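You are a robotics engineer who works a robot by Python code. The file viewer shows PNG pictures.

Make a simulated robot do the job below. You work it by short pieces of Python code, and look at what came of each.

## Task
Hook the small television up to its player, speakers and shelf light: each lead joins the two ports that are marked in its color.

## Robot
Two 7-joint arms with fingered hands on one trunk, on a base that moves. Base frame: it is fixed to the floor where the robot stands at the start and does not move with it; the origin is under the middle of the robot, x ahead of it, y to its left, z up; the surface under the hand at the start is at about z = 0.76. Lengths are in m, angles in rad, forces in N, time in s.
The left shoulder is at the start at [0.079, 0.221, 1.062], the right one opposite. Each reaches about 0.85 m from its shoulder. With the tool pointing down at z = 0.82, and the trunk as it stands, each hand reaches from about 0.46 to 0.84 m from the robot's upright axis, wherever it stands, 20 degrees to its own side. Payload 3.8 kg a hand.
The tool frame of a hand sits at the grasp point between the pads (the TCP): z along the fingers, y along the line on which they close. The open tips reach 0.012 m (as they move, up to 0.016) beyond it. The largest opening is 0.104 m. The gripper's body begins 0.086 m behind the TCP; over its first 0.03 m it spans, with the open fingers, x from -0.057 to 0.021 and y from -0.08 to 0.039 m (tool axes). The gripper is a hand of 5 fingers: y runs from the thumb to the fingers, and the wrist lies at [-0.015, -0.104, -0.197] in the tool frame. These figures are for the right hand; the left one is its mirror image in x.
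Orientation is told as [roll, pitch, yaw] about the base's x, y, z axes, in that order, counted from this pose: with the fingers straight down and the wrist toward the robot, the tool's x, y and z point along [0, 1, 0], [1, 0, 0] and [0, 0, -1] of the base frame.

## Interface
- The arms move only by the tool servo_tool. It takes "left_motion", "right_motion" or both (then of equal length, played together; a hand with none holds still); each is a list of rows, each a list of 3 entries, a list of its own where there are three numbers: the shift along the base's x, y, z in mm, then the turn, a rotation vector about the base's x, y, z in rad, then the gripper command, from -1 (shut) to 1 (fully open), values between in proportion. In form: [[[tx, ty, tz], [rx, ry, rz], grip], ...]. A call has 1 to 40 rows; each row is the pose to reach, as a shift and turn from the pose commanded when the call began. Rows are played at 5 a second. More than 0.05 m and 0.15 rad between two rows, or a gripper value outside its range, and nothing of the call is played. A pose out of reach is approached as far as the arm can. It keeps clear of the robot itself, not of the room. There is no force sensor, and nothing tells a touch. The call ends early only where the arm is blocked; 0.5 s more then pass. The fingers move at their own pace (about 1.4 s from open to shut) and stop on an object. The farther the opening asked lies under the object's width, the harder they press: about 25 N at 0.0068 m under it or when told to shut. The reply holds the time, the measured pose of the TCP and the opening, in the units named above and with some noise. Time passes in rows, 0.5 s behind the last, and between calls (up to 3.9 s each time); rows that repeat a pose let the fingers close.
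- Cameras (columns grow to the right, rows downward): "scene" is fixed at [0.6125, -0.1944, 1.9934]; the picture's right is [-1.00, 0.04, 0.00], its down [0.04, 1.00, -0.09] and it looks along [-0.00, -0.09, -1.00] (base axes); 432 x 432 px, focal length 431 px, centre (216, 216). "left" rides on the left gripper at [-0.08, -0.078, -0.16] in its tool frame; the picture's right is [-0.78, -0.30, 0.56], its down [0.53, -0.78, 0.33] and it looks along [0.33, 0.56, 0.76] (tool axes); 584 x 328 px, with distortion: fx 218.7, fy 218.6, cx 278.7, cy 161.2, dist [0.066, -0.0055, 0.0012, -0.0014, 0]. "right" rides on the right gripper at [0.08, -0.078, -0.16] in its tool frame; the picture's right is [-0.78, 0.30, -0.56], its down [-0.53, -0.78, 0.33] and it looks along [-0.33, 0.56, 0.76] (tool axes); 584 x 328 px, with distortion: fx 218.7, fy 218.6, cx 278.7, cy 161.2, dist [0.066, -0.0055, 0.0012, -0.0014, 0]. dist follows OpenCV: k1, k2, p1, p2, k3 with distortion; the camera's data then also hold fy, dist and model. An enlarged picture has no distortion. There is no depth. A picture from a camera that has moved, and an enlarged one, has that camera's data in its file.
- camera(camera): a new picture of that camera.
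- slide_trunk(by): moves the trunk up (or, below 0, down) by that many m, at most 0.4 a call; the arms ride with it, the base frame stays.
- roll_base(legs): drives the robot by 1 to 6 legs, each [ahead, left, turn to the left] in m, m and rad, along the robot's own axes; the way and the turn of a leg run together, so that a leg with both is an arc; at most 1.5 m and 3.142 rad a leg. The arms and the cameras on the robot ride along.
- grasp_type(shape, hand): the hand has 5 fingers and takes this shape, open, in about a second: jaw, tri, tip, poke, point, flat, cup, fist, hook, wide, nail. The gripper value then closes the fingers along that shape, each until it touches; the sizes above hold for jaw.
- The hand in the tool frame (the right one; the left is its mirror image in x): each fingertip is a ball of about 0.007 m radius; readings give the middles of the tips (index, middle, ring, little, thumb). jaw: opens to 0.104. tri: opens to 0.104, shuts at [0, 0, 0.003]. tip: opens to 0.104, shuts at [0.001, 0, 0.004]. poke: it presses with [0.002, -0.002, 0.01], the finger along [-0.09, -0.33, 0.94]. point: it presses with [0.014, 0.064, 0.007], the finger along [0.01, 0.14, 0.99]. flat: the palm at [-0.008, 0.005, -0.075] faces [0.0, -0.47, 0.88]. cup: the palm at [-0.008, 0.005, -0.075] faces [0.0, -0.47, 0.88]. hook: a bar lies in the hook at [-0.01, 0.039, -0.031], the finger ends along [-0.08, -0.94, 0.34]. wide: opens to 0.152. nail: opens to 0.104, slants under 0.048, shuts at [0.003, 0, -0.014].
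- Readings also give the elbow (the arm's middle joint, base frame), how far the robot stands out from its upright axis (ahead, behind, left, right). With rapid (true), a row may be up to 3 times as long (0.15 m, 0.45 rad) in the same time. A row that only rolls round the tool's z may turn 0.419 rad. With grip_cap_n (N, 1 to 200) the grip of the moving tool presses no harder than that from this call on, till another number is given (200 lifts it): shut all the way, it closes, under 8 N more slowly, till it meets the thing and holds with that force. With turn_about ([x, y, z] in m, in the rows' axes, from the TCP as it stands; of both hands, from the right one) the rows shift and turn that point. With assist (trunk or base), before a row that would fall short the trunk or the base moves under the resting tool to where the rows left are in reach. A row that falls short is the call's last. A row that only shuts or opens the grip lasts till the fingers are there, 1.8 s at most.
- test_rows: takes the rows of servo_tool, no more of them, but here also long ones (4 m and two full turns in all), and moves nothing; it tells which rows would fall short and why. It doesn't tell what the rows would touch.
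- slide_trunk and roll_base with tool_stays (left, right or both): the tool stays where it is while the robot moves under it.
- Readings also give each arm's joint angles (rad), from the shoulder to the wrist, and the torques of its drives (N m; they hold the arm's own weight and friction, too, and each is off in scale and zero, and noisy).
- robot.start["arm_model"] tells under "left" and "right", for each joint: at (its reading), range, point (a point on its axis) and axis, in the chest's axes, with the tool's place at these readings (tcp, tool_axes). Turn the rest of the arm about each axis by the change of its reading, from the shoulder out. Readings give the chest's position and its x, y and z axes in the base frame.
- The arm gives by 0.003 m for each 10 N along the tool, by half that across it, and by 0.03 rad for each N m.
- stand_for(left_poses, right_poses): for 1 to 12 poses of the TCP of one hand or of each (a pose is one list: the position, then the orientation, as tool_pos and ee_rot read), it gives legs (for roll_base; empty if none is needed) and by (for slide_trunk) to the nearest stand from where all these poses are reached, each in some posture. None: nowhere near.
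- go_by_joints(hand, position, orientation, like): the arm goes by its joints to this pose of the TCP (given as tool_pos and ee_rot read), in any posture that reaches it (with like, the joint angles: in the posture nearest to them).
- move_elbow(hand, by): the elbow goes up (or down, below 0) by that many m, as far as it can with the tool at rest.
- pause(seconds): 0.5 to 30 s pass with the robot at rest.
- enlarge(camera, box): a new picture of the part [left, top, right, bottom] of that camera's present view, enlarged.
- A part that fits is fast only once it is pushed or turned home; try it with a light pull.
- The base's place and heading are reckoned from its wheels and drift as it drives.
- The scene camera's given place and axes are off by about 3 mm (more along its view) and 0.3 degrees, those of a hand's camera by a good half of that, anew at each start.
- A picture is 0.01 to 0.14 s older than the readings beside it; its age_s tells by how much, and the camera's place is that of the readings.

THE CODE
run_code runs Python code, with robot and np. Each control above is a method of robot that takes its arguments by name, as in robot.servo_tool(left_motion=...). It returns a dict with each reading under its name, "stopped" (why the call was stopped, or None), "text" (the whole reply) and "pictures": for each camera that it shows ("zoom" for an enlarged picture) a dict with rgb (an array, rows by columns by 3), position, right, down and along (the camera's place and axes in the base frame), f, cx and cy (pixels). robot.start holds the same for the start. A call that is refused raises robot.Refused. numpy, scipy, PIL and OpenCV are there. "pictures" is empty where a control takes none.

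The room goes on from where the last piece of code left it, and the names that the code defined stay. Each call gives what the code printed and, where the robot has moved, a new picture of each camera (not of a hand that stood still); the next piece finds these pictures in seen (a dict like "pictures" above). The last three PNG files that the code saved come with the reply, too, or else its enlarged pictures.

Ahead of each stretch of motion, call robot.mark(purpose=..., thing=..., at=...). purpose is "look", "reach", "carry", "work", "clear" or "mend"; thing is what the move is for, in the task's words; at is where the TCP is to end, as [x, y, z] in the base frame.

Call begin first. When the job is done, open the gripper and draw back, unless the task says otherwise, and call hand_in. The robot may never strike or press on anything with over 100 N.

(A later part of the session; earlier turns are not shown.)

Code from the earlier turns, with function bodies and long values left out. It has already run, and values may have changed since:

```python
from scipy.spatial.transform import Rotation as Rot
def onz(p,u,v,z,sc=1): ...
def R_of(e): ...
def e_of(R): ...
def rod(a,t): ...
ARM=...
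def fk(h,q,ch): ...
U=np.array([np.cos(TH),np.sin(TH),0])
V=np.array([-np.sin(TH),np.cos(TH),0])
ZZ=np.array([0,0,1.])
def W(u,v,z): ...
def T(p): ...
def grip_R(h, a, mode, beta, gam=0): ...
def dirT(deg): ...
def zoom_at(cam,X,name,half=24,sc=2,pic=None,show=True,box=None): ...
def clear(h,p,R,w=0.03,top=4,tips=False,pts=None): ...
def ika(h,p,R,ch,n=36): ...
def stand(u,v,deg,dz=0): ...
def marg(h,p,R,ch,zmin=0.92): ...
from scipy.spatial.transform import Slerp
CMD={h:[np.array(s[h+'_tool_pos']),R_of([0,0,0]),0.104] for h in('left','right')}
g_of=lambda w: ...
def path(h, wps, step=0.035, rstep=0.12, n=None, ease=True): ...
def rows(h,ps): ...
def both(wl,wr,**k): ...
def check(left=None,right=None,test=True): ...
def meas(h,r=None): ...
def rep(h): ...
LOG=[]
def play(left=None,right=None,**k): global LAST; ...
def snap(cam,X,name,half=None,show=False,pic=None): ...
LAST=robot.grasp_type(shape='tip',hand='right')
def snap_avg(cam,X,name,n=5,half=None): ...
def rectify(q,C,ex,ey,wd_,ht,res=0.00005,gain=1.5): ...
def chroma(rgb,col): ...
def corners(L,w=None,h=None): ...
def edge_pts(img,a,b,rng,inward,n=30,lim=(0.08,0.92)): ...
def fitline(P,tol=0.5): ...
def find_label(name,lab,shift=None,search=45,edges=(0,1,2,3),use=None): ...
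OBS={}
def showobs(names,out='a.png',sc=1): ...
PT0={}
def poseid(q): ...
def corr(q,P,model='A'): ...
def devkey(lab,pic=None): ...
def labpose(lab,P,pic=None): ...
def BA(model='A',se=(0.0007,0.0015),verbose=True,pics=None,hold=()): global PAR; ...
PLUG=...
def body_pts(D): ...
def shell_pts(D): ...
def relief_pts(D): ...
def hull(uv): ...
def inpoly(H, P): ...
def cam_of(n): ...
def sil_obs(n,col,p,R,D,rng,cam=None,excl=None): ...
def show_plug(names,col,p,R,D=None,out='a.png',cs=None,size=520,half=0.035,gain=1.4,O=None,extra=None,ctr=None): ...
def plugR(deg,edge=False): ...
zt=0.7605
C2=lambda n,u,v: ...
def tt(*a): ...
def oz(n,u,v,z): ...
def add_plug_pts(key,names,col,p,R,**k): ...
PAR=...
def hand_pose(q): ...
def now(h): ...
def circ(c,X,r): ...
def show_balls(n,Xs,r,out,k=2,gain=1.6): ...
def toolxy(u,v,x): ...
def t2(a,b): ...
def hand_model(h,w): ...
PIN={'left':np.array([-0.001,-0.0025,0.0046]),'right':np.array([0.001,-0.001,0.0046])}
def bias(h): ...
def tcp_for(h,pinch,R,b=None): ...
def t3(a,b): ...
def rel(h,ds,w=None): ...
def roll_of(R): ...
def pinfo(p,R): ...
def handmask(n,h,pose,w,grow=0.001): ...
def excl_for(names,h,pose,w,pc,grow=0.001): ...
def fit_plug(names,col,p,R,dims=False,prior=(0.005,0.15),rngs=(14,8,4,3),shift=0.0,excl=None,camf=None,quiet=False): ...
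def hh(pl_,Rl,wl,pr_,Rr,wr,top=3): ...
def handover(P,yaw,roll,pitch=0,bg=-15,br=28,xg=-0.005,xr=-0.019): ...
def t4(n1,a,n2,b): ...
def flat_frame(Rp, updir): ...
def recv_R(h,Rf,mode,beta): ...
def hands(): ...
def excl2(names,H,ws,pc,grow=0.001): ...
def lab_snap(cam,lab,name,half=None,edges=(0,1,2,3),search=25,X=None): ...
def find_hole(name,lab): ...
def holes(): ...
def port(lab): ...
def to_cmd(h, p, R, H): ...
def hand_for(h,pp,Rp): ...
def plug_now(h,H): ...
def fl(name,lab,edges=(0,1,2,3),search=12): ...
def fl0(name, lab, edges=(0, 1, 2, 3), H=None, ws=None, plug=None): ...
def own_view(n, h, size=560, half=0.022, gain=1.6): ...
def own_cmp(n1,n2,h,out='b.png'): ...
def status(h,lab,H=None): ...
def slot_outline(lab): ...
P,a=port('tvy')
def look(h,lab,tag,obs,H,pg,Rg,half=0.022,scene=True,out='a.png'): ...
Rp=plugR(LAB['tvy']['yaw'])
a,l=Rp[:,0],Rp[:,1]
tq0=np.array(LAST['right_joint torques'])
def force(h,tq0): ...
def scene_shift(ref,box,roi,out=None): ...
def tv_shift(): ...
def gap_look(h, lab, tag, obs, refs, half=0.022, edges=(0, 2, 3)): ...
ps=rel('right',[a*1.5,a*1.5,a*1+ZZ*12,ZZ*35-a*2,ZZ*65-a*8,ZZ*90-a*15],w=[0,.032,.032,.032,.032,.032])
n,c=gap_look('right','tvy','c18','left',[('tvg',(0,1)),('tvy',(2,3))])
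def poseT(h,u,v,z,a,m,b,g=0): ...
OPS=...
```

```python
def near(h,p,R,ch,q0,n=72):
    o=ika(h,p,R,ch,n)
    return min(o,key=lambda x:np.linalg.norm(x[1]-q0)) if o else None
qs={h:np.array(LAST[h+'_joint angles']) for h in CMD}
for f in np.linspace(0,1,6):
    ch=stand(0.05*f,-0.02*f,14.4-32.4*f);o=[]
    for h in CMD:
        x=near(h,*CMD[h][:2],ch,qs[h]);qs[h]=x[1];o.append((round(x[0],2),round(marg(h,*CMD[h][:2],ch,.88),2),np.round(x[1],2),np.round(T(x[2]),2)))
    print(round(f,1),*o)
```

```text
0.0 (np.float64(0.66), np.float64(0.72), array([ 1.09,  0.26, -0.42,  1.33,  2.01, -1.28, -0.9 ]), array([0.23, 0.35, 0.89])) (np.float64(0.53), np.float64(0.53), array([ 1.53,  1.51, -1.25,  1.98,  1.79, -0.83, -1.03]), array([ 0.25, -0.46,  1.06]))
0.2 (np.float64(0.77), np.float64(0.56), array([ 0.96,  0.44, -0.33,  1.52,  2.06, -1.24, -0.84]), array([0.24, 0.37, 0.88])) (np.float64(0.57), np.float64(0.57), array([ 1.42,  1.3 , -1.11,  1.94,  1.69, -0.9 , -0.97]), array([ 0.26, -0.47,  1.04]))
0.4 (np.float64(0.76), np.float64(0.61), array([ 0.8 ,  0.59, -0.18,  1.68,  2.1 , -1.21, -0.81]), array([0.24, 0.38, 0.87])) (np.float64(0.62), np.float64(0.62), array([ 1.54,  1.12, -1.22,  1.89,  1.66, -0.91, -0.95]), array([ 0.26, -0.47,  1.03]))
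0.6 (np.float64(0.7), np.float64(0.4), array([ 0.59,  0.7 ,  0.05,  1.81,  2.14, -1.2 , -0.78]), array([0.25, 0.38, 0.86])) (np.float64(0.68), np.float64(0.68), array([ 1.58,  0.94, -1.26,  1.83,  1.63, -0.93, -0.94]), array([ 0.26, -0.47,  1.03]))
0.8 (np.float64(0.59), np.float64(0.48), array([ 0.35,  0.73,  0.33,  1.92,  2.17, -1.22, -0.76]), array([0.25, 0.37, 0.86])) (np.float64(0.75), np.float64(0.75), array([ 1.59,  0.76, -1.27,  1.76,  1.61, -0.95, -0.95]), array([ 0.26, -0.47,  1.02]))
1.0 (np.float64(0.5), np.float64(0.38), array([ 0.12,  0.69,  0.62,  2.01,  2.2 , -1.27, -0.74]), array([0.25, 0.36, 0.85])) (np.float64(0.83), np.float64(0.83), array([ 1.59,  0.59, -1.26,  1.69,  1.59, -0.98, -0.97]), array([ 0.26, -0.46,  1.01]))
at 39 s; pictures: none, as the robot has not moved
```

```python
robot.mark(purpose='reach',thing='green lead plug',at=list(W(.752,.12,.773)))
r=robot.roll_base(legs=[[0.049,-0.019,-0.565]],tool_stays='both');LAST=r;print(r['text']);BASEID=1
for h in CMD:rep(h)
```

```text
clock: 43.9
left_tool_pos: [0.5662, -0.0234, 0.9947]
left_ee_rot: [-0.341, -0.936, -1.349]
left_width: 0.0252
left_shape: tip
left_fingertips: [[0.0009, 0.0212, 0.0042], [0.0091, -0.0051, -0.0477], [0.0248, -0.0073, -0.0549], [0.0355, -0.008, -0.0623], [-0.0003, -0.0212, 0.003]]
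left_joint angles: [0.155, 0.667, 0.616, 2.004, 2.168, -1.293, -0.728]
left_joint torques: [7.39, 8.36, 5.61, 3.62, 0.82, 0.9, -0.1]
left_elbow: [0.3316, 0.2777, 0.8435]
right_tool_pos: [0.5439, -0.3056, 0.8925]
right_ee_rot: [-0.496, -0.02, 1.267]
right_width: 0.0334
right_shape: tip
right_fingertips: [[-0.0002, 0.0232, 0.0039], [-0.0087, -0.0043, -0.0482], [-0.0248, -0.0063, -0.056], [-0.0363, -0.0092, -0.0605], [0.0002, -0.0245, 0.0034]]
right_joint angles: [1.714, 0.606, -1.419, 1.676, 1.693, -0.885, -0.988]
right_joint torques: [15.01, 0.04, 8.35, 0.57, 0.3, 0.99, 0.07]
right_elbow: [0.1343, -0.5148, 1.0424]
trunk travel left (down, up): [-0.151, 0.306]
robot x, y, heading: [0.0379, -0.0352, -0.556]
stands out: [0.597, 0.371, 0.544, 0.433]
chest position: [0.0765, -0.0518, 1.0729]
chest axes: [[0.8246, -0.5115, -0.2418], [0.5272, 0.8498, 0.0001], [0.2054, -0.1275, 0.9703]]
left T [0.5542 0.1181 0.9947] err mm [-0.2  4.8  0.1] rot [ 0.    -0.005  0.013] w 0.0252 q [ 0.16  0.67  0.62  2.    2.17 -1.29 -0.73] elb [0.25 0.35 0.84]
right T [ 0.6028 -0.1607  0.8925] err mm [ 2.2  4.6 -0.4] rot [ 0.002 -0.002  0.01 ] w 0.0334 q [ 1.71  0.61 -1.42  1.68  1.69 -0.88 -0.99] elb [ 0.26 -0.47  1.04]
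at 44 s; pictures: scene, right, left
```

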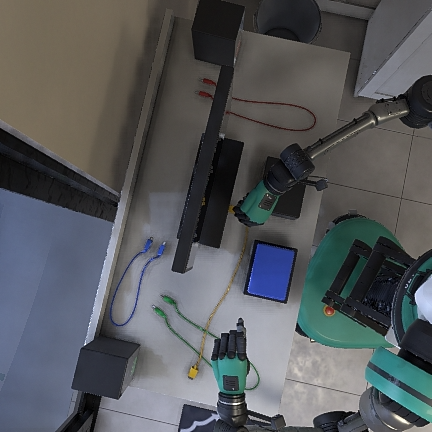

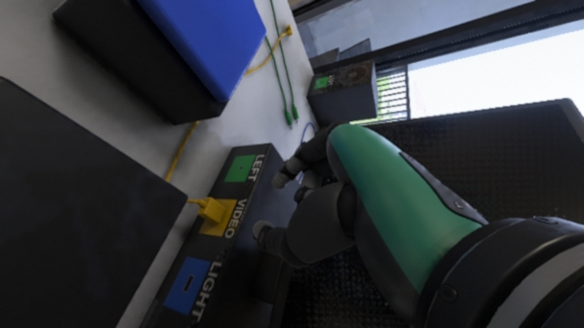

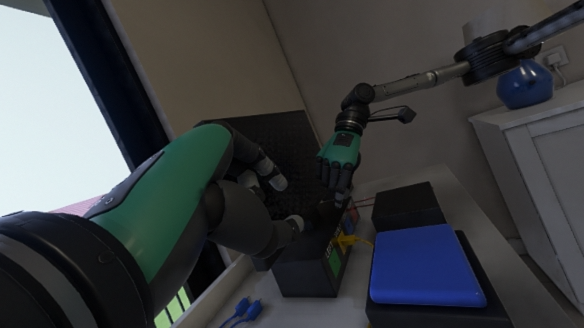

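```python
def BT():
    b=PAR.get(('b',BASEID),np.zeros(3));Rz=rod([0,0,1],b[2]);c0=np.array([0.55,-0.15,0]);return Rz,c0+[b[0],b[1],0]-Rz@c0
def meas(h,r=None):
    r=r or LAST;Rz,t=BT();return Rz@np.array(r[h+'_tool_pos'])+t,Rz@R_of(r[h+'_ee_rot'])
def chest_of(r):
    Rz,t=BT();return (Rz@np.array(r['chest position'])+t,Rz@np.array(r['chest axes']).T)
def rows(h,ps):
    Rz,_=BT()
    return [[[float(x) for x in Rz.T@(p-CMD[h][0])*1000],[float(x) for x in Rz.T@Rot.from_matrix(R@CMD[h][1].T).as_rotvec()],g_of(w)] for p,R,w in ps]
def resync():
    for h in CMD:CMD[h]=[*meas(h),CMD[h][2]]
def mark(purpose,thing,at):
    Rz,t=BT();robot.mark(purpose=purpose,thing=thing,at=[round(float(x),4) for x in Rz.T@(np.array(at)-t)])
_za=zoom_at
def zoom_at(cam,X,name,**k):
    if cam!='scene':Rz,t=BT();X=Rz.T@(X-t)
    return _za(cam,X,name,**k)
print(lab_snap('right','tvg','d0_r_g',half=30,search=40),lab_snap('right','tvb','d0_r_b',half=40,search=40),lab_snap('right','spkL','d0_r_s',search=40),lab_snap('left','tvg','d0_l_g',search=40),lab_snap('left','spkR','d0_l_s',search=40))
showobs(['d0_r_g','d0_r_b','d0_r_s','d0_l_g','d0_l_s'])
BA(se=(0.0008,0.0012),verbose=1);resync()
```

```text
{0: 30, 1: 30, 2: 30, 3: 30} {0: 30, 1: 30, 2: 30, 3: 30} {0: 30, 1: 30, 2: 30, 3: 30} {0: 30, 1: 30, 2: 30, 3: 30} {0: 14, 1: 8, 2: 14, 3: 20}
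model A cost 623.7 n 342
('g',) [-11.74   0.12   2.34   0.01] +- [1.2 0.1 0.1 0.1]
('m', 'left') [-0.09  0.72 -1.76  0.58 -0.89  0.59] +- [0.8 0.7 0.5 1.1 1.2 1. ]
('m', 'scene') [-0.85  0.61 -0.47  1.4  -4.15 -0.76] +- [2.  2.2 1.6 1.7 1.7 1.8]
('m', 'right') [-0.62 -0.55  3.25 -2.89  0.99  1.07] +- [0.8 0.7 0.7 1.2 0.9 1. ]
('b', 1) [-4.36 -2.37  5.31] +- [1.  0.9 3.5]
spkL [0.8013 0.3043 0.7971] -0.46
tvg [ 0.64   -0.096   0.7966] -1.59
tvy [ 0.638  -0.166   0.7966] -1.59
tvb [ 0.6361 -0.236   0.7966] -1.59
tvr [ 0.6341 -0.306   0.7966] -1.59
pl [ 0.4449 -0.2496  0.7967] -0.84
li [ 0.4344 -0.019   0.7969] -0.7
spkR [ 0.6984 -0.6219  0.7986] -15.32
{('c8_l_spkR', 'spkR'): 7.41, ('d0_r_s', 'spkL'): 0.73, ('d0_l_g', 'tvg'): 1.53, ('d0_l_s', 'spkR'): 7.9, ('s_green', 'gA0'): 0.52, ('c0_r_gr', 'gA0'): 0.69, ('s_green', 'gB0'): 0.55, ('c0_r_gr', 'gB0'): 0.61, ('c1_r_ye', 'yB0'): 1.32, ('c1_r_ye', 'yA0'): 1.29, ('c6_r', 'yB0'): 0.82}
at 44 s; pictures: a.png
```

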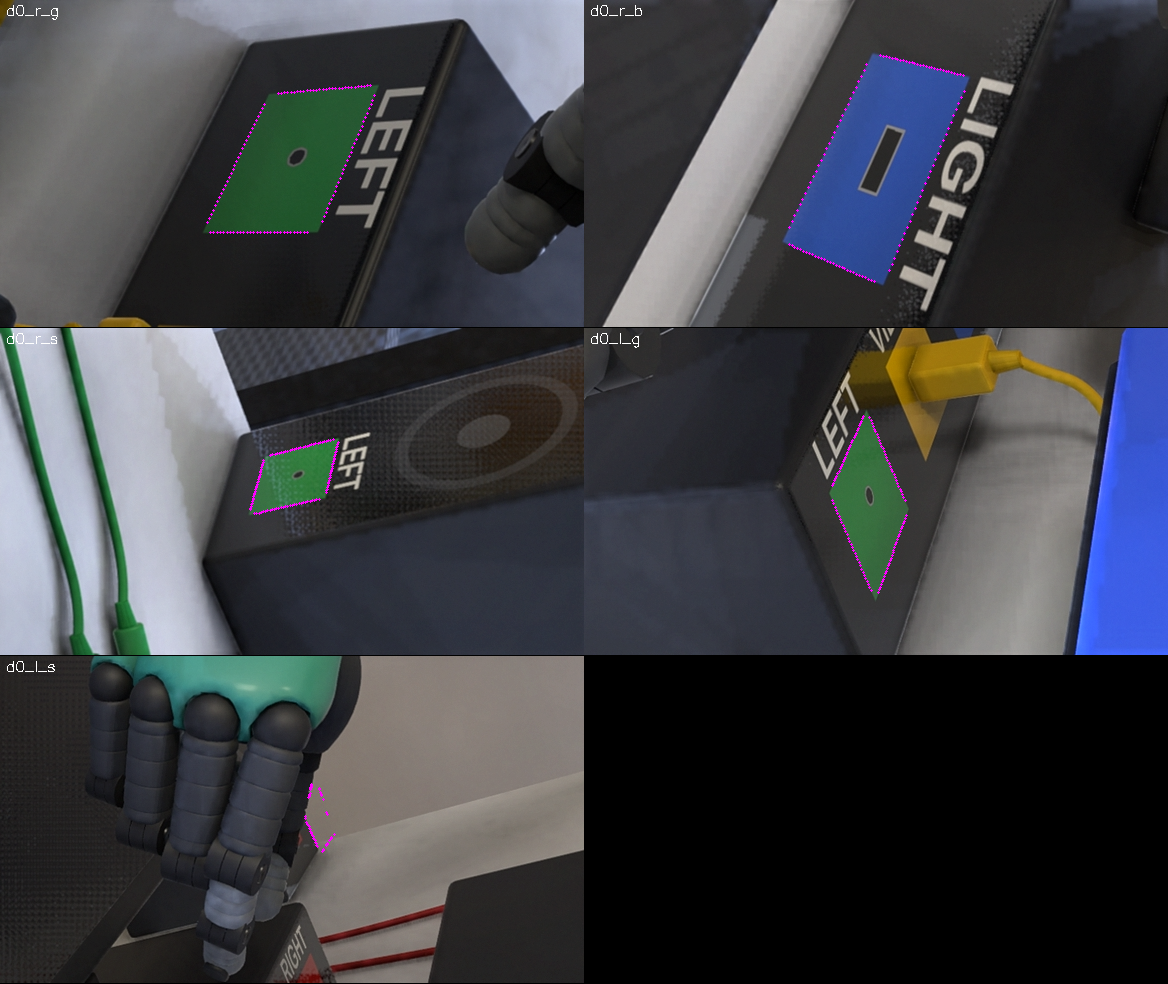

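```python
del OBS[('d0_l_s','spkR')];PAR.pop(('d','spkR',0));BA(se=(0.0008,0.0012),verbose=1);resync()
snap('scene',W(.76,.135,.767),'d0_s_gr');snap('right',W(.76,.135,.767),'d0_r_gr');nm=['d0_s_gr','d0_r_gr']
x=onz(cam_of('c18_s'),233/2,122/2,zt+.006);print(T(x))
pgB,RgB,_=fit_plug(nm,'g',x,plugR(-18),shift=0.0005,prior=(0.003,0.15));print(pinfo(pgB,RgB))
show_plug(nm,'g',pgB,RgB,cs=fit_plug.cs,O=fit_plug.O)
def track(h,ps,ch=None):
    ch=ch or chest_of(LAST);q=np.array(LAST[h+'_joint angles']);out=[]
    for p,R,w in ps:
        o=ika(h,p,R,ch,48)
        if not o:out.append(None);continue
        A=ARM[h];cost=lambda x:np.sum((x[1]-q)**2)+0.02*np.sum(np.exp(-np.minimum(x[1]-A['rng'][:,0],A['rng'][:,1]-x[1])/0.15))*10
        x=min(o,key=cost);jump=np.abs(x[1]-q).max();q=x[1];pts=fk(h,q,ch)[2];out.append((round(x[0],2),round(jump,2),clear(h,p,R,max(w,.012),1,pts=pts)[0],np.round(T(x[2]),2)))
    bad=[i for i,o in enumerate(out) if o is None];g=[o for o in out if o]
    print(h,'track: unreachable',bad,'min margin',min(o[0] for o in g),'max jump',max(o[1] for o in g),'min clear',min(o[2] for o in g),'end elbow',g[-1][3],'q',np.round(q,2));return out
ag=T(RgB[:,0]);yawB=np.degrees(np.arctan2(ag[1],ag[0]))
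Rg_=grip_R('left',dirT(yawB),'I',34);pin=pgB-RgB[:,0]*0.018;pin[2]=zt+0.034;pt=pin-Rg_@PIN['left']
print(clear('left',pt-ZZ*0.025,Rg_,.026))
sl=Slerp([0,1],Rot.from_matrix([CMD['left'][1],Rg_]))
pl=path('left',[(W(.63,.17,.93),sl(.55).as_matrix(),.025),(pt+ZZ*0.04+V*0.015-U*0.01,sl(.95).as_matrix(),.025),(pt,Rg_,.025)],step=0.03,rstep=0.13);check(pl);track('left',pl);
```

```text
model A cost 26.7 n 334
('g',) [-12.12   0.17   2.37   0.03] +- [1.2 0.1 0.1 0.1]
('m', 'left') [-0.74  0.53 -1.91  1.27  0.89  0.98] +- [0.8 0.7 0.5 1.1 1.1 1. ]
('m', 'scene') [-0.97  0.31 -0.55  1.06 -4.02  0.48] +- [2.  2.2 1.6 1.6 1.7 1.7]
('m', 'right') [-0.2   0.03  2.85 -0.69  0.52 -0.85] +- [0.8 0.6 0.7 1.1 0.9 0.9]
('b', 1) [-1.55 -2.7  -6.96] +- [0.7 0.8 1.3]
spkL [0.8018 0.3043 0.7972] -0.46
tvg [ 0.6401 -0.096   0.797 ] -1.51
tvy [ 0.6382 -0.166   0.797 ] -1.51
tvb [ 0.6364 -0.236   0.797 ] -1.51
tvr [ 0.6345 -0.3061  0.797 ] -1.51
pl [ 0.4455 -0.25    0.7967] -0.73
li [ 0.4347 -0.0189  0.7966] -0.58
spkR [ 0.708  -0.6317  0.7964] -3.56
{}
[0.7655 0.1138 0.7665]
fit {'d0_s_gr': (77, 0.09), 'd0_r_gr': (51, 0.09)} shifts [ 0.04  0.09 -0.02  0.08] sd mm [0.4  0.52 0.65] deg [7.2 0.6 0.5]
front [0.7648 0.1139 0.7656] yaw -18.9 pitch -0.2 roll 3.0
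[(11, 'table', 'index'), (13, 'screen', 'cam'), (36, 'lens', 'wrist'), (49, 'light', 'wrist')]
left 23 rows; min clear ((13, 'screen', 'cam'), 22)
every row is in reach
left fingertips at the last pose, as now bent (base frame): [[0.768, -0.045, 0.793], [0.724, -0.046, 0.831], [0.708, -0.04, 0.828], [0.696, -0.033, 0.828], [0.745, -0.08, 0.794]]
left track: unreachable [] min margin 0.08 max jump 0.22 min clear (9, 'table', 'arm') end elbow [0.32 0.16 0.8 ] q [ 0.59  0.1   0.    1.79 -0.54 -1.55  1.59]
at 44 s; pictures: scene, a.png
```

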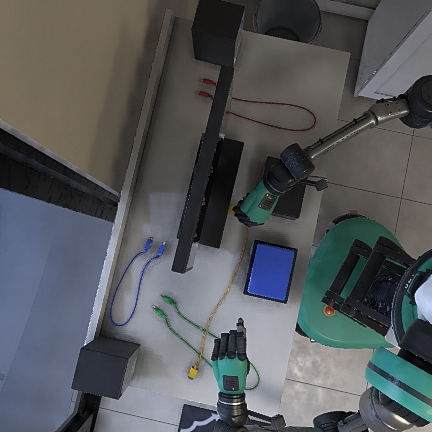

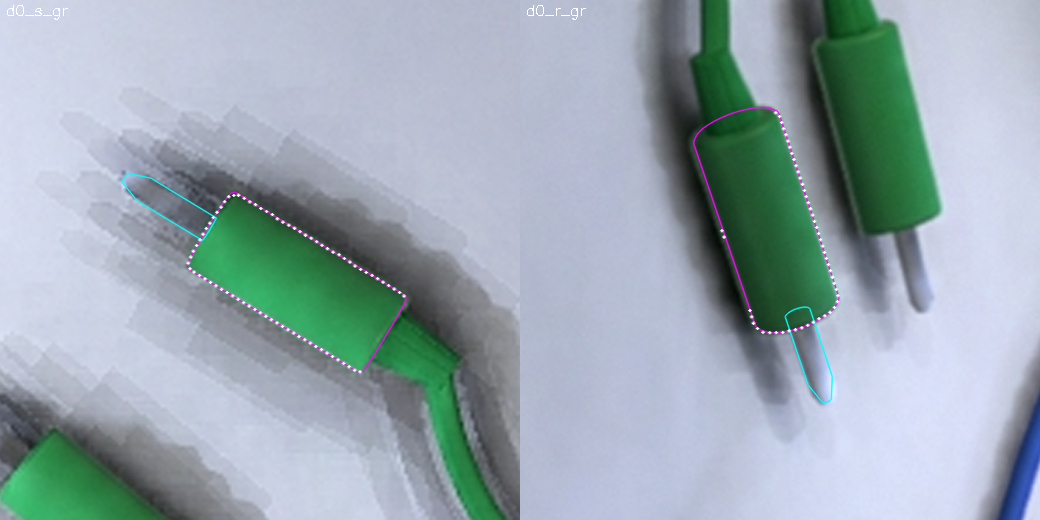

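```python
ch=chest_of(LAST)
def postures(h,p,R,ch=None,zmin=0.75,n=36):
    for m,q,el in ika(h,p,R,ch or chest_of(LAST),n):
        if el[2]>zmin and m>0.05: print(round(m,2),np.round(q,2),np.round(T(el),2))
print('pick');postures('left',pt-ZZ*0.025,Rg_)
print('spk');postures('left',*poseT('left',.783,.304,.799,0,'I',34))
print('now');postures('left',*CMD['left'][:2])
```

```text
pick
0.36 [ 0.75  0.72 -0.57  1.76  0.02 -1.65  2.19] [0.37 0.3  0.87]
0.37 [ 0.87  0.83 -0.75  1.76  0.15 -1.64  2.31] [0.39 0.32 0.9 ]
0.4 [ 1.03  0.92 -0.99  1.76  0.28 -1.61  2.44] [0.4  0.33 0.94]
0.44 [ 1.25  0.98 -1.27  1.76  0.4  -1.57  2.56] [0.41 0.33 0.97]
0.12 [ 1.25  0.98 -1.27  1.76 -2.74  1.57 -0.58] [0.41 0.33 0.97]
0.33 [ 1.51  1.   -1.58  1.76  0.51 -1.51  2.67] [0.43 0.33 1.01]
0.24 [ 1.51  1.   -1.58  1.76 -2.63  1.51 -0.47] [0.43 0.33 1.01]
0.22 [ 1.76  0.98 -1.9   1.76  0.62 -1.44  2.78] [0.44 0.33 1.04]
0.34 [ 1.76  0.98 -1.9   1.76 -2.52  1.44 -0.36] [0.44 0.33 1.04]
0.12 [ 1.98  0.91 -2.18  1.76  0.73 -1.36  2.88] [0.44 0.31 1.08]
0.39 [ 1.98  0.91 -2.18  1.76 -2.41  1.36 -0.26] [0.44 0.31 1.08]
0.16 [ 2.14  0.82 -2.4   1.76 -2.32  1.28 -0.17] [0.45 0.29 1.11]
0.15 [-1.    2.32  0.74  1.76 -2.32  1.28 -0.17] [0.45 0.29 1.11]
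0.13 [-0.88  2.44  0.55  1.76 -2.23  1.18 -0.08] [0.45 0.27 1.14]
0.16 [ 0.6  -0.24  0.25  1.76 -0.79 -1.31  1.39] [0.29 0.07 0.81]
0.16 [ 0.6  -0.24  0.25  1.76  2.35  1.31 -1.76] [0.29 0.07 0.81]
0.3 [ 0.57 -0.1   0.15  1.76 -0.69 -1.39  1.48] [0.3  0.11 0.8 ]
0.3 [ 0.57 -0.1   0.15  1.76  2.45  1.39 -1.66] [0.3  0.11 0.8 ]
0.44 [ 0.56  0.04  0.04  1.76 -0.59 -1.47  1.58] [0.31 0.14 0.79]
0.31 [ 0.56  0.04  0.04  1.76  2.55  1.47 -1.56] [0.31 0.14 0.79]
0.47 [ 0.56  0.18 -0.06  1.76 -0.48 -1.53  1.69] [0.32 0.18 0.8 ]
0.2 [ 0.56  0.18 -0.06  1.76  2.67  1.53 -1.45] [0.32 0.18 0.8 ]
0.42 [ 0.57  0.32 -0.17  1.76 -0.36 -1.58  1.81] [0.33 0.22 0.81]
0.08 [ 0.57  0.32 -0.17  1.76  2.78  1.58 -1.33] [0.33 0.22 0.81]
0.39 [ 0.61  0.46 -0.28  1.76 -0.24 -1.62  1.93] [0.34 0.25 0.83]
0.36 [ 0.66  0.59 -0.41  1.76 -0.11 -1.64  2.06] [0.36 0.28 0.85]
spk
0.37 [ 0.67  0.75 -0.18  1.57 -0.03 -1.63  2.06] [0.36 0.32 0.88]
0.38 [ 0.72  0.88 -0.33  1.57  0.11 -1.63  2.18] [0.37 0.34 0.9 ]
0.4 [ 0.81  1.   -0.52  1.57  0.25 -1.61  2.29] [0.37 0.36 0.93]
0.43 [ 0.97  1.1  -0.78  1.57  0.38 -1.57  2.41] [0.38 0.37 0.97]
0.1 [ 0.97  1.1  -0.78  1.57 -2.76  1.57 -0.74] [0.38 0.37 0.97]
0.48 [ 1.23  1.18 -1.13  1.57  0.51 -1.52  2.51] [0.38 0.38 1.  ]
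0.23 [ 1.23  1.18 -1.13  1.57 -2.63  1.52 -0.63] [0.38 0.38 1.  ]
0.39 [ 1.57  1.21 -1.56  1.57  0.63 -1.46  2.61] [0.39 0.38 1.03]
0.35 [ 1.57  1.21 -1.56  1.57 -2.51  1.46 -0.53] [0.39 0.38 1.03]
0.3 [ 1.91  1.18 -2.    1.57  0.75 -1.39  2.7 ] [0.4  0.37 1.06]
0.47 [ 1.91  1.18 -2.    1.57 -2.4   1.39 -0.44] [0.4  0.37 1.06]
0.21 [ 2.17  1.1  -2.35  1.57  0.86 -1.3   2.78] [0.41 0.36 1.1 ]
0.21 [ 2.17  1.1  -2.35  1.57 -2.29  1.3  -0.36] [0.41 0.36 1.1 ]
0.18 [-0.97  2.04  0.79  1.57  0.86 -1.3   2.78] [0.41 0.36 1.1 ]
0.18 [-0.97  2.04  0.79  1.57 -2.29  1.3  -0.36] [0.41 0.36 1.1 ]
0.14 [-0.81  2.14  0.53  1.57  0.96 -1.21  2.86] [0.42 0.35 1.13]
0.34 [-0.81  2.14  0.53  1.57 -2.18  1.21 -0.28] [0.42 0.35 1.13]
0.08 [-0.72  2.26  0.34  1.57  1.07 -1.11  2.93] [0.42 0.32 1.15]
0.31 [-0.72  2.26  0.34  1.57 -2.08  1.11 -0.21] [0.42 0.32 1.15]
0.18 [-0.67  2.38  0.19  1.57 -1.97  1.01 -0.16] [0.43 0.3  1.17]
0.05 [-0.65  2.51  0.06  1.57 -1.87  0.9  -0.11] [0.44 0.27 1.19]
0.17 [ 2.2  -0.21  2.39  1.57 -0.15  0.17 -0.93] [0.44 0.05 1.15]
0.11 [ 2.1  -0.29  2.25  1.57 -2.54 -0.2   1.58] [0.44 0.02 1.13]
0.11 [ 2.1  -0.29  2.25  1.57  0.6   0.2  -1.56] [0.44 0.02 1.13]
0.1 [ 1.05 -0.3   0.9   1.57 -1.1  -1.07  1.22] [0.38 0.04 0.88]
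0.1 [ 1.05 -0.3   0.9   1.57  2.04  1.07 -1.92] [0.38 0.04 0.88]
0.19 [ 0.96 -0.21  0.75  1.57 -1.   -1.17  1.28] [0.37 0.07 0.86]
0.19 [ 0.96 -0.21  0.75  1.57  2.14  1.17 -1.86] [0.37 0.07 0.86]
0.29 [ 0.87 -0.11  0.62  1.57 -0.9  -1.27  1.36] [0.37 0.1  0.84]
0.29 [ 0.87 -0.11  0.62  1.57  2.25  1.27 -1.79] [0.37 0.1  0.84]
0.4 [ 0.8   0.    0.5   1.57 -0.79 -1.36  1.44] [0.36 0.13 0.83]
0.4 [ 0.8   0.    0.5   1.57  2.36  1.36 -1.71] [0.36 0.13 0.83]
0.52 [ 0.75  0.12  0.39  1.57 -0.67 -1.43  1.52] [0.36 0.16 0.82]
0.39 [ 0.75  0.12  0.39  1.57  2.47  1.43 -1.62] [0.36 0.16 0.82]
0.51 [ 0.7   0.24  0.28  1.57 -0.55 -1.5   1.62] [0.36 0.2  0.82]
0.27 [ 0.7   0.24  0.28  1.57  2.59  1.5  -1.52] [0.36 0.2  0.82]
0.45 [ 0.67  0.37  0.17  1.57 -0.43 -1.56  1.72] [0.36 0.23 0.83]
0.15 [ 0.67  0.37  0.17  1.57  2.72  1.56 -1.42] [0.36 0.23 0.83]
0.41 [ 0.66  0.5   0.06  1.57 -0.3  -1.6   1.83] [0.36 0.26 0.84]
0.38 [ 0.65  0.63 -0.05  1.57 -0.16 -1.62  1.95] [0.36 0.29 0.86]
now
0.51 [ 0.18  0.63  0.62  2.01  2.13 -1.32 -0.71] [0.26 0.34 0.84]
0.51 [ 0.18  0.63  0.62  2.01 -1.01  1.32  2.43] [0.26 0.34 0.84]
0.51 [ 0.07  0.76  0.61  2.01  2.26 -1.21 -0.79] [0.24 0.37 0.86]
0.51 [ 0.07  0.76  0.61  2.01 -0.88  1.21  2.35] [0.24 0.37 0.86]
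0.45 [-0.06  0.89  0.62  2.01  2.41 -1.11 -0.9 ] [0.24 0.4  0.89]
0.51 [-0.06  0.89  0.62  2.01 -0.73  1.11  2.24] [0.24 0.4  0.89]
0.29 [-0.22  1.01  0.67  2.01  2.58 -1.02 -1.03] [0.23 0.43 0.93]
0.51 [-0.22  1.01  0.67  2.01 -0.56  1.02  2.12] [0.23 0.43 0.93]
0.1 [-0.43  1.12  0.78  2.01  2.76 -0.96 -1.17] [0.23 0.44 0.97]
0.51 [-0.43  1.12  0.78  2.01 -0.38  0.96  1.97] [0.23 0.44 0.97]
0.1 [ 2.71  2.02 -2.37  2.01  2.76 -0.96 -1.17] [0.23 0.44 0.97]
0.2 [ 2.71  2.02 -2.37  2.01 -0.38  0.96  1.97] [0.23 0.44 0.97]
0.41 [-0.74  1.22  0.98  2.01 -0.17  0.92  1.8 ] [0.23 0.45 1.01]
0.4 [ 2.4   1.92 -2.16  2.01 -0.17  0.92  1.8 ] [0.23 0.45 1.01]
0.51 [ 1.94  1.85 -1.81  2.01  0.04  0.91  1.63] [0.23 0.46 1.05]
0.51 [ 1.38  1.85 -1.35  2.01  0.25  0.93  1.45] [0.24 0.46 1.09]
0.17 [ 0.92  1.91 -0.99  2.01 -2.7  -0.98 -1.85] [0.24 0.45 1.13]
0.51 [ 0.92  1.91 -0.99  2.01  0.45  0.98  1.29] [0.24 0.45 1.13]
0.35 [ 0.6   2.01 -0.78  2.01 -2.52 -1.05 -1.99] [0.26 0.43 1.17]
0.51 [ 0.6   2.01 -0.78  2.01  0.63  1.05  1.15] [0.26 0.43 1.17]
0.44 [ 0.39  2.13 -0.68  2.01 -2.36 -1.14 -2.11] [0.27 0.41 1.2 ]
0.44 [ 0.39  2.13 -0.68  2.01  0.79  1.14  1.03] [0.27 0.41 1.2 ]
0.31 [ 0.23  2.25 -0.63  2.01 -2.21 -1.25 -2.21] [0.29 0.39 1.23]
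0.31 [ 0.23  2.25 -0.63  2.01  0.93  1.25  0.93] [0.29 0.39 1.23]
0.19 [ 0.1   2.38 -0.61  2.01 -2.09 -1.36 -2.29] [0.31 0.36 1.26]
0.19 [ 0.1   2.38 -0.61  2.01  1.05  1.36  0.86] [0.31 0.36 1.26]
0.06 [-0.02  2.5  -0.62  2.01 -1.97 -1.49 -2.35] [0.33 0.32 1.27]
0.06 [-0.02  2.5  -0.62  2.01  1.17  1.49  0.79] [0.33 0.32 1.27]
0.06 [ 2.91  0.39  2.47  2.01 -1.77 -1.75 -2.43] [0.36 0.25 1.29]
0.06 [2.91 0.39 2.47 2.01 1.38 1.75 0.71] [0.36 0.25 1.29]
0.12 [ 2.8   0.27  2.42  2.01 -1.67 -1.89 -2.45] [0.38 0.21 1.28]
0.12 [2.8  0.27 2.42 2.01 1.48 1.89 0.69] [0.38 0.21 1.28]
0.16 [ 0.61  0.16  0.79  2.01  1.7  -1.84 -0.52] [0.33 0.19 0.8 ]
0.16 [ 0.61  0.16  0.79  2.01 -1.44  1.84  2.62] [0.33 0.19 0.8 ]
0.3 [ 0.5   0.27  0.73  2.01  1.8  -1.71 -0.55] [0.31 0.23 0.8 ]
0.3 [ 0.5   0.27  0.73  2.01 -1.34  1.71  2.59] [0.31 0.23 0.8 ]
0.44 [ 0.4   0.39  0.68  2.01  1.9  -1.57 -0.59] [0.29 0.27 0.81]
0.44 [ 0.4   0.39  0.68  2.01 -1.24  1.57  2.55] [0.29 0.27 0.81]
0.51 [ 0.29  0.51  0.64  2.01  2.01 -1.44 -0.64] [0.27 0.31 0.82]
0.5 [ 0.29  0.51  0.64  2.01 -1.13  1.44  2.5 ] [0.27 0.31 0.82]
at 44 s; pictures: none, as the robot has not moved
```

```python
def jpath(h,p,R,like,w=0.03,n=16,verbose=True):
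    ch=chest_of(LAST);q0=np.array(LAST[h+'_joint angles']);x=near(h,p,R,ch,np.array(like));q1=x[1];o=[]
    oh='right' if h=='left' else 'left'
    for f in np.linspace(0,1,n):
        pp,RR,pts,_=fk(h,q0+(q1-q0)*f,ch);d=hh(pp,RR,w,*CMD[oh],1) if h=='left' else hh(*CMD[oh],pp,RR,w,1)
        o.append((np.round(T(pp),2),clear(h,pp,RR,w,1,True,pts)[0],d[0][1]))
    if verbose:
        for a in o:print(*a)
    print('q',np.round(q1,2),'margin',round(x[0],2),'elbow',T(x[2]),'min',min(a[1] for a in o),min(a[2] for a in o));return q1
def gbj(h,p,R,like):
    global LAST
    Rz,t=BT();r=robot.go_by_joints(hand=h,position=[float(x) for x in Rz.T@(p-t)],orientation=[float(x) for x in e_of(Rz.T@R)],like=[float(x) for x in like])
    LAST=r;LOG.append({a:b for a,b in r.items() if a!='pictures'});print('stopped',r['stopped'],'clock',r['clock']);CMD[h]=[p.copy(),R.copy(),CMD[h][2]];rep(h)
pv=pt+ZZ*0.07+V*0.04-U*0.03
q1=jpath('left',pv,Rg_,[1.1,0.95,-1.1,1.76,0.33,-1.6,2.5])
```

```text
[0.55 0.12 1.  ] (83, 'table', 'arm') 222
[0.55 0.09 0.98] (79, 'table', 'arm') 193
[0.55 0.07 0.96] (75, 'table', 'arm') 169
[0.55 0.05 0.95] (72, 'lens', 'ttip') 151
[0.56 0.04 0.93] (58, 'lens', 'ttip') 138
[0.56 0.03 0.91] (45, 'lens', 'ttip') 129
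[0.57 0.03 0.9 ] (32, 'lens', 'ttip') 128
[0.58 0.03 0.88] (22, 'lens', 'ttip') 135
[0.59 0.03 0.87] (21, 'lens', 'ttip') 147
[0.6  0.04 0.86] (32, 'lens', 'ttip') 158
[0.62 0.05 0.85] (45, 'light', 'ttip') 158
[0.64 0.07 0.84] (34, 'screen', 'cam') 161
[0.66 0.09 0.84] (24, 'screen', 'cam') 172
[0.68 0.11 0.84] (25, 'screen', 'cam') 186
[0.7  0.14 0.85] (38, 'screen', 'cam') 183
[0.72 0.16 0.87] (56, 'screen', 'cam') 182
q [ 1.15  1.16 -0.94  2.01  0.49 -1.72  2.39] margin 0.29 elbow [0.3842 0.3763 0.9914] min (21, 'lens', 'ttip') 128
at 44 s; pictures: none, as the robot has not moved
```

```python
pv=W(.70,.205,.915)
q1=jpath('left',pv,Rg_,[1.1,0.95,-1.1,1.76,0.33,-1.6,2.5],verbose=False)
mark('reach','green lead plug',pt-ZZ*0.025)
gbj('left',pv,Rg_,q1)
pl=path('left',[(pt+ZZ*0.03+V*0.02-U*0.01,Rg_,.025),(pt,Rg_,.025)],step=0.025);check(pl);track('left',pl);
```

```text
q [ 1.21  1.34 -0.9   2.1   0.64 -1.7   2.35] margin 0.31 elbow [0.3555 0.4081 1.0282] min (41, 'lens', 'ttip') 134
stopped None clock 47.6
left T [0.7001 0.205  0.9148] err mm [ 0.1 -0.  -0.2] rot [0.002 0.    0.001] w 0.0252 q [ 1.18  1.34 -0.85  2.1   0.64 -1.71  2.33] elb [0.35 0.41 1.02]
left 8 rows; min clear ((13, 'screen', 'cam'), 7)
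every row is in reach
left fingertips at the last pose, as now bent (base frame): [[0.768, -0.046, 0.793], [0.724, -0.047, 0.831], [0.708, -0.04, 0.828], [0.696, -0.034, 0.828], [0.745, -0.081, 0.794]]
left track: unreachable [] min margin 0.3 max jump 0.14 min clear (13, 'screen', 'cam') end elbow [0.42 0.34 1.01] q [ 1.48  1.02 -1.47  1.8   0.52 -1.57  2.6 ]
at 48 s; pictures: scene, left
```

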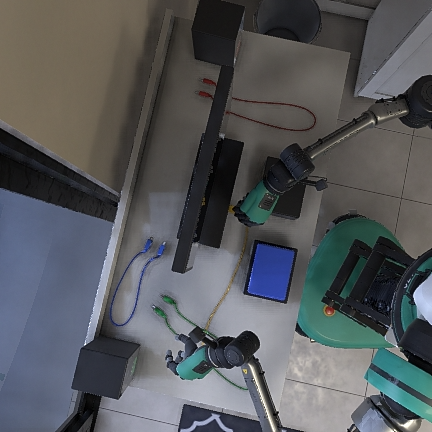

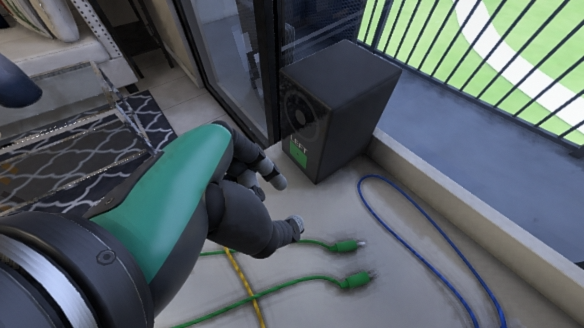

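```python
print(lab_snap('left','spkL','d1_l_s',half=30));snap('left',pgB-RgB[:,0]*.012,'d1_l_gr',half=36)
play(pl)
snap('left',pgB,'d2_l',half=50,show=True);snap('right',pgB+ZZ*0.012,'d2_r',show=True);snap('scene',pgB,'d2_s')
H=hands();nm=['d0_s_gr','d0_r_gr','d1_l_gr','d2_l']
pgB,RgB=add_plug_pts('gB1',nm,'g',pgB,RgB,excl=excl_for(['d2_l'],'left',H['left'],.028,pgB))
print(lab_snap('left','spkL','d2_l_s',half=30));showobs(['d1_l_s','d2_l_s'],'a.png')
```

```text
{0: 30, 1: 30, 2: 30, 3: 30}
left T [0.7481 0.1233 0.7964] err mm [ 1.3  0.1 -0.3] rot [ 0.003 -0.     0.   ] w 0.0245 q [ 1.12  0.95 -1.03  1.79  0.34 -1.64  2.43] elb [0.4  0.33 0.95]
fit {'d0_s_gr': (77, 0.1), 'd0_r_gr': (50, 0.09), 'd1_l_gr': (77, 0.09), 'd2_l': (48, 0.06)} shifts [-0.8   1.09 -1.33 -0.09  0.77 -2.72 -0.25 -0.95] sd mm [1.78 1.45 1.6 ] deg [6.6 0.5 0.2]
{0: 30, 1: 30, 2: 30, 3: 30}
at 50 s; pictures: scene, left, d2_l.png, d2_r.png, a.png
```

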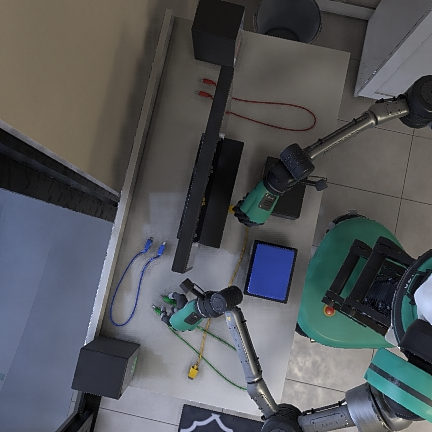

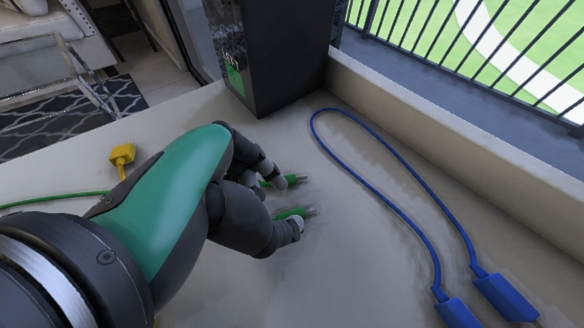

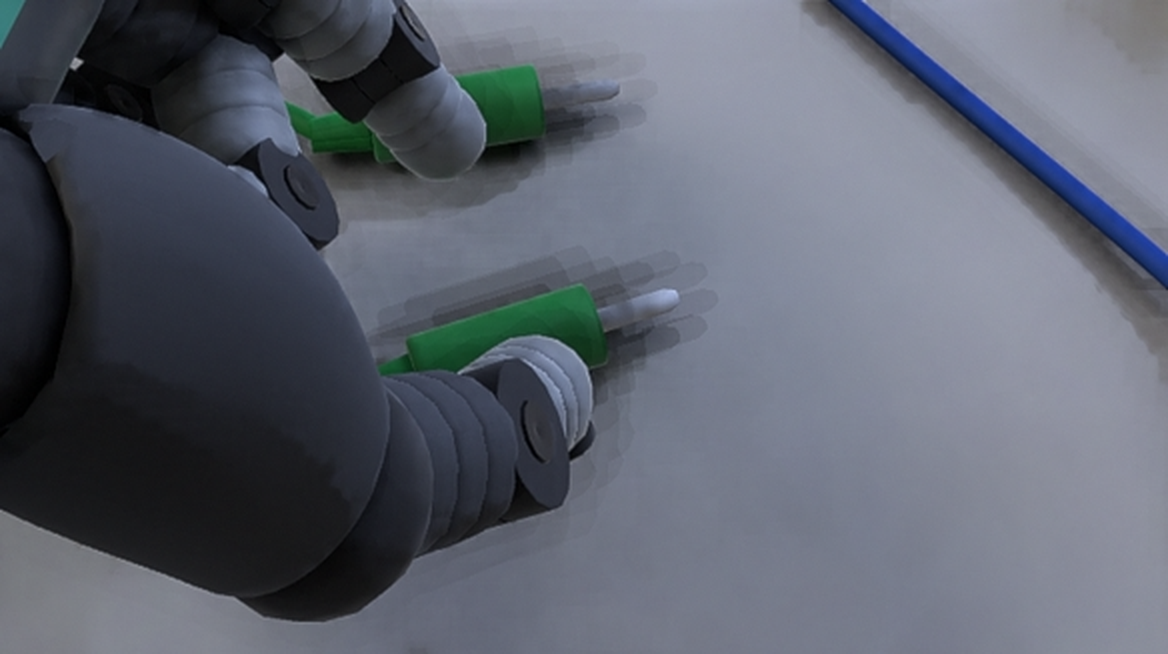

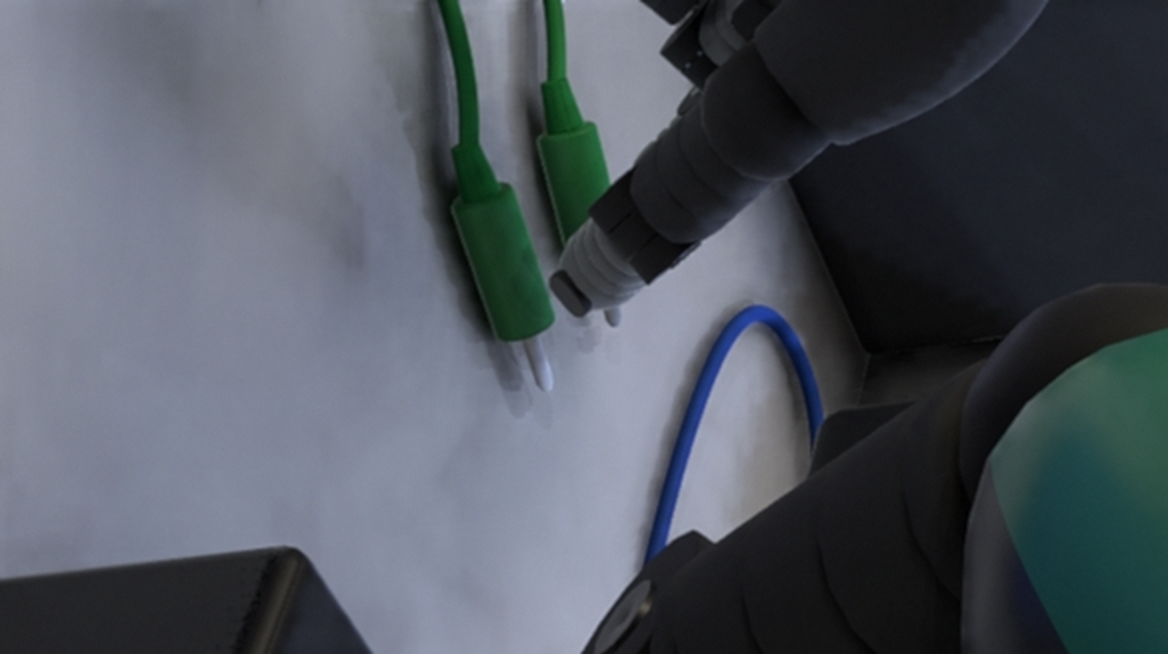

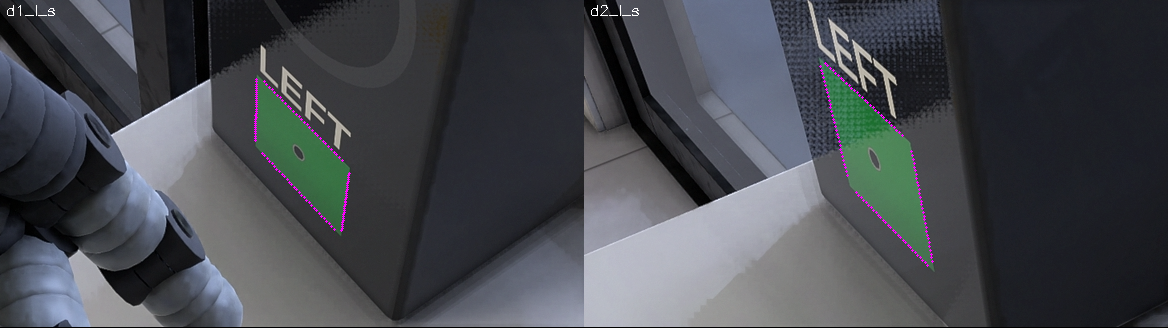

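```python
snap('left',W(.815,-.01,.77),'d2_l_bl',half=55)
nm=['s_blue','d2_l_bl']
pbB,RbB,D=fit_plug(nm,'b',W(.7972,-.0285,.769),plugR(-99.5,True),dims=True,shift=0.001,prior=(0.003,0.05));print(pinfo(pbB,RbB),D)
pbA,RbA,D=fit_plug(nm,'b',W(.8365,-.036,.769),plugR(-99.5,True),dims=True,shift=0.001,prior=(0.003,0.05));print(pinfo(pbA,RbA),D)
show_plug(nm,'b',pbA,RbA,D,cs=fit_plug.cs,O=fit_plug.O,out='b.png')
BA(se=(0.0008,0.0012),verbose=1);H=hands();p,R=H['left']
c=PT0['gB1']+PAR[('p','gB1')];print('plug centre',T(c),'pinch',T(p+R@PIN['left']),'cmd pinch',T(CMD['left'][0]+CMD['left'][1]@PIN['left']))
```

```text
fit {'s_blue': (67, 0.09), 'd2_l_bl': (44, 0.15)} shifts [-0.47 -0.33 -0.27  0.07] sd mm [0.73 2.04 0.95] deg [1.3 0.4 0.9]
front [ 0.799  -0.0279  0.7697] yaw -101.6 pitch 0.7 roll 95.4 {'L': np.float64(0.027114856329724865), 'w': np.float64(0.022873832293335446), 't': np.float64(0.011357711746169783), 'sl': 0.009, 'sw': 0.012, 'st': 0.0045, 'round': False}
fit {'s_blue': (59, 0.08), 'd2_l_bl': (82, 0.08)} shifts [-0.19 -0.07 -0.32 -0.2 ] sd mm [0.67 1.55 0.91] deg [1.1 0.4 0.6]
front [ 0.8375 -0.0361  0.7704] yaw -101.1 pitch -0.6 roll 88.7 {'L': np.float64(0.027449808368800184), 'w': np.float64(0.018955119749763896), 't': np.float64(0.011721519833856853), 'sl': 0.009, 'sw': 0.012, 'st': 0.0045, 'round': False}
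model A cost 30.0 n 358
('g',) [-12.1    0.18   2.36   0.04] +- [1.2 0.1 0.1 0.1]
('m', 'left') [-0.86  0.48 -1.92  0.84  0.24  1.15] +- [0.6 0.6 0.5 1.  1.  0.9]
('m', 'scene') [-0.88  0.07 -0.75  0.81 -4.27  0.28] +- [2.  2.1 1.5 1.6 1.7 1.5]
('m', 'right') [-0.11  0.09  3.04 -0.51  0.67 -1.04] +- [0.7 0.6 0.6 1.  0.9 0.9]
('b', 1) [-1.9  -2.65 -6.6 ] +- [0.6 0.7 1. ]
spkL [0.802  0.3046 0.7973] -0.47
tvg [ 0.6403 -0.0959  0.797 ] -1.49
tvy [ 0.6385 -0.1659  0.797 ] -1.49
tvb [ 0.6366 -0.2359  0.797 ] -1.49
tvr [ 0.6348 -0.3059  0.797 ] -1.49
pl [ 0.4457 -0.25    0.7967] -0.71
li [ 0.4348 -0.0188  0.7966] -0.56
spkR [ 0.7084 -0.6313  0.7964] -3.53
{}
plug centre [0.7517 0.1185 0.7657] pinch [0.7496 0.1212 0.7938] cmd pinch [0.7478 0.1197 0.7945]
at 50 s; pictures: b.png
```

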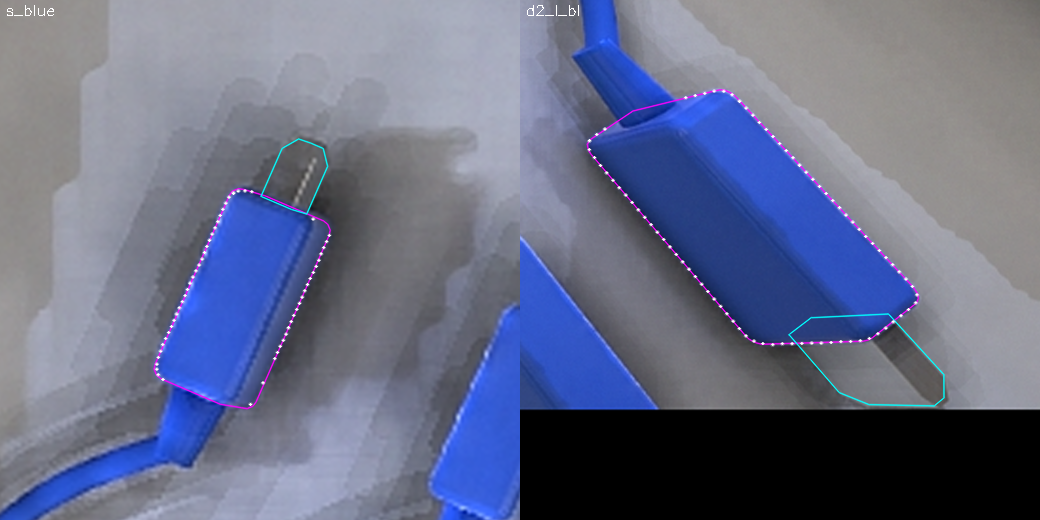

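```python
PLUG['b'].update(L=0.0278,w=0.0196,t=0.0114,sl=0.0093)
tgt=c-RgB[:,0]*0.0025+ZZ*0.0022;d=(tgt-(p+R@PIN['left']))*1000;dh=d*[1,1,0];print(T(d))
ps=rel('left',[dh*0.7+ZZ*d[2]*0.35,dh+ZZ*d[2]*0.72,dh+ZZ*d[2]*0.93,d,d,d],w=[.025]*5+[0])
tq0=np.array(LAST['left_joint torques']);play(ps);print(force('left',tq0),LAST['left_fingertips'])
H=hands();snap('left',pgB,'d3_l',half=45);snap('right',pgB,'d3_r');snap('scene',pgB,'d3_s');nm=['d3_l','d3_r','d3_s']
p1,R1,_=fit_plug(nm,'g',pgB,RgB,shift=[0.001,.001,.0005],prior=(0.002,0.1),rngs=(10,6,4,3),excl=excl_for(nm,'left',H['left'],.012,pgB-RgB[:,0]*.014));print(pinfo(p1,R1))
show_plug(nm,'g',p1,R1,cs=fit_plug.cs,O=fit_plug.O,size=520,half=.03)
```

```text
[ -0.2404  -1.8821 -25.9806]
left T [0.7464 0.1208 0.7727] err mm [-0.2 -0.5  2. ] rot [ 0.001 -0.002  0.002] w 0.0061 q [ 1.08  0.93 -1.04  1.76  0.3  -1.61  2.46] elb [0.4  0.33 0.94]
(array([ 1.3, -0.1, -3.7]), array([-1.56, -0.4 , -1.18, -0.84,  0.36, -0.19, -0.08])) [[-0.0005, 0.0115, 0.0052], [0.0083, -0.004, -0.0473], [0.0248, -0.0073, -0.0549], [0.0355, -0.008, -0.0623], [-0.0004, -0.0134, 0.0038]]
fit {'d3_l': (48, 0.12), 'd3_r': (23, 0.14), 'd3_s': (43, 0.09)} shifts [ 0.22  0.08 -1.14 -0.05 -0.26  0.22] sd mm [0.43 0.46 0.93] deg [4.7 1.3 0.5]
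front [0.765  0.1142 0.766 ] yaw -19.3 pitch 0.5 roll 2.4
at 52 s; pictures: scene, left, a.png
```

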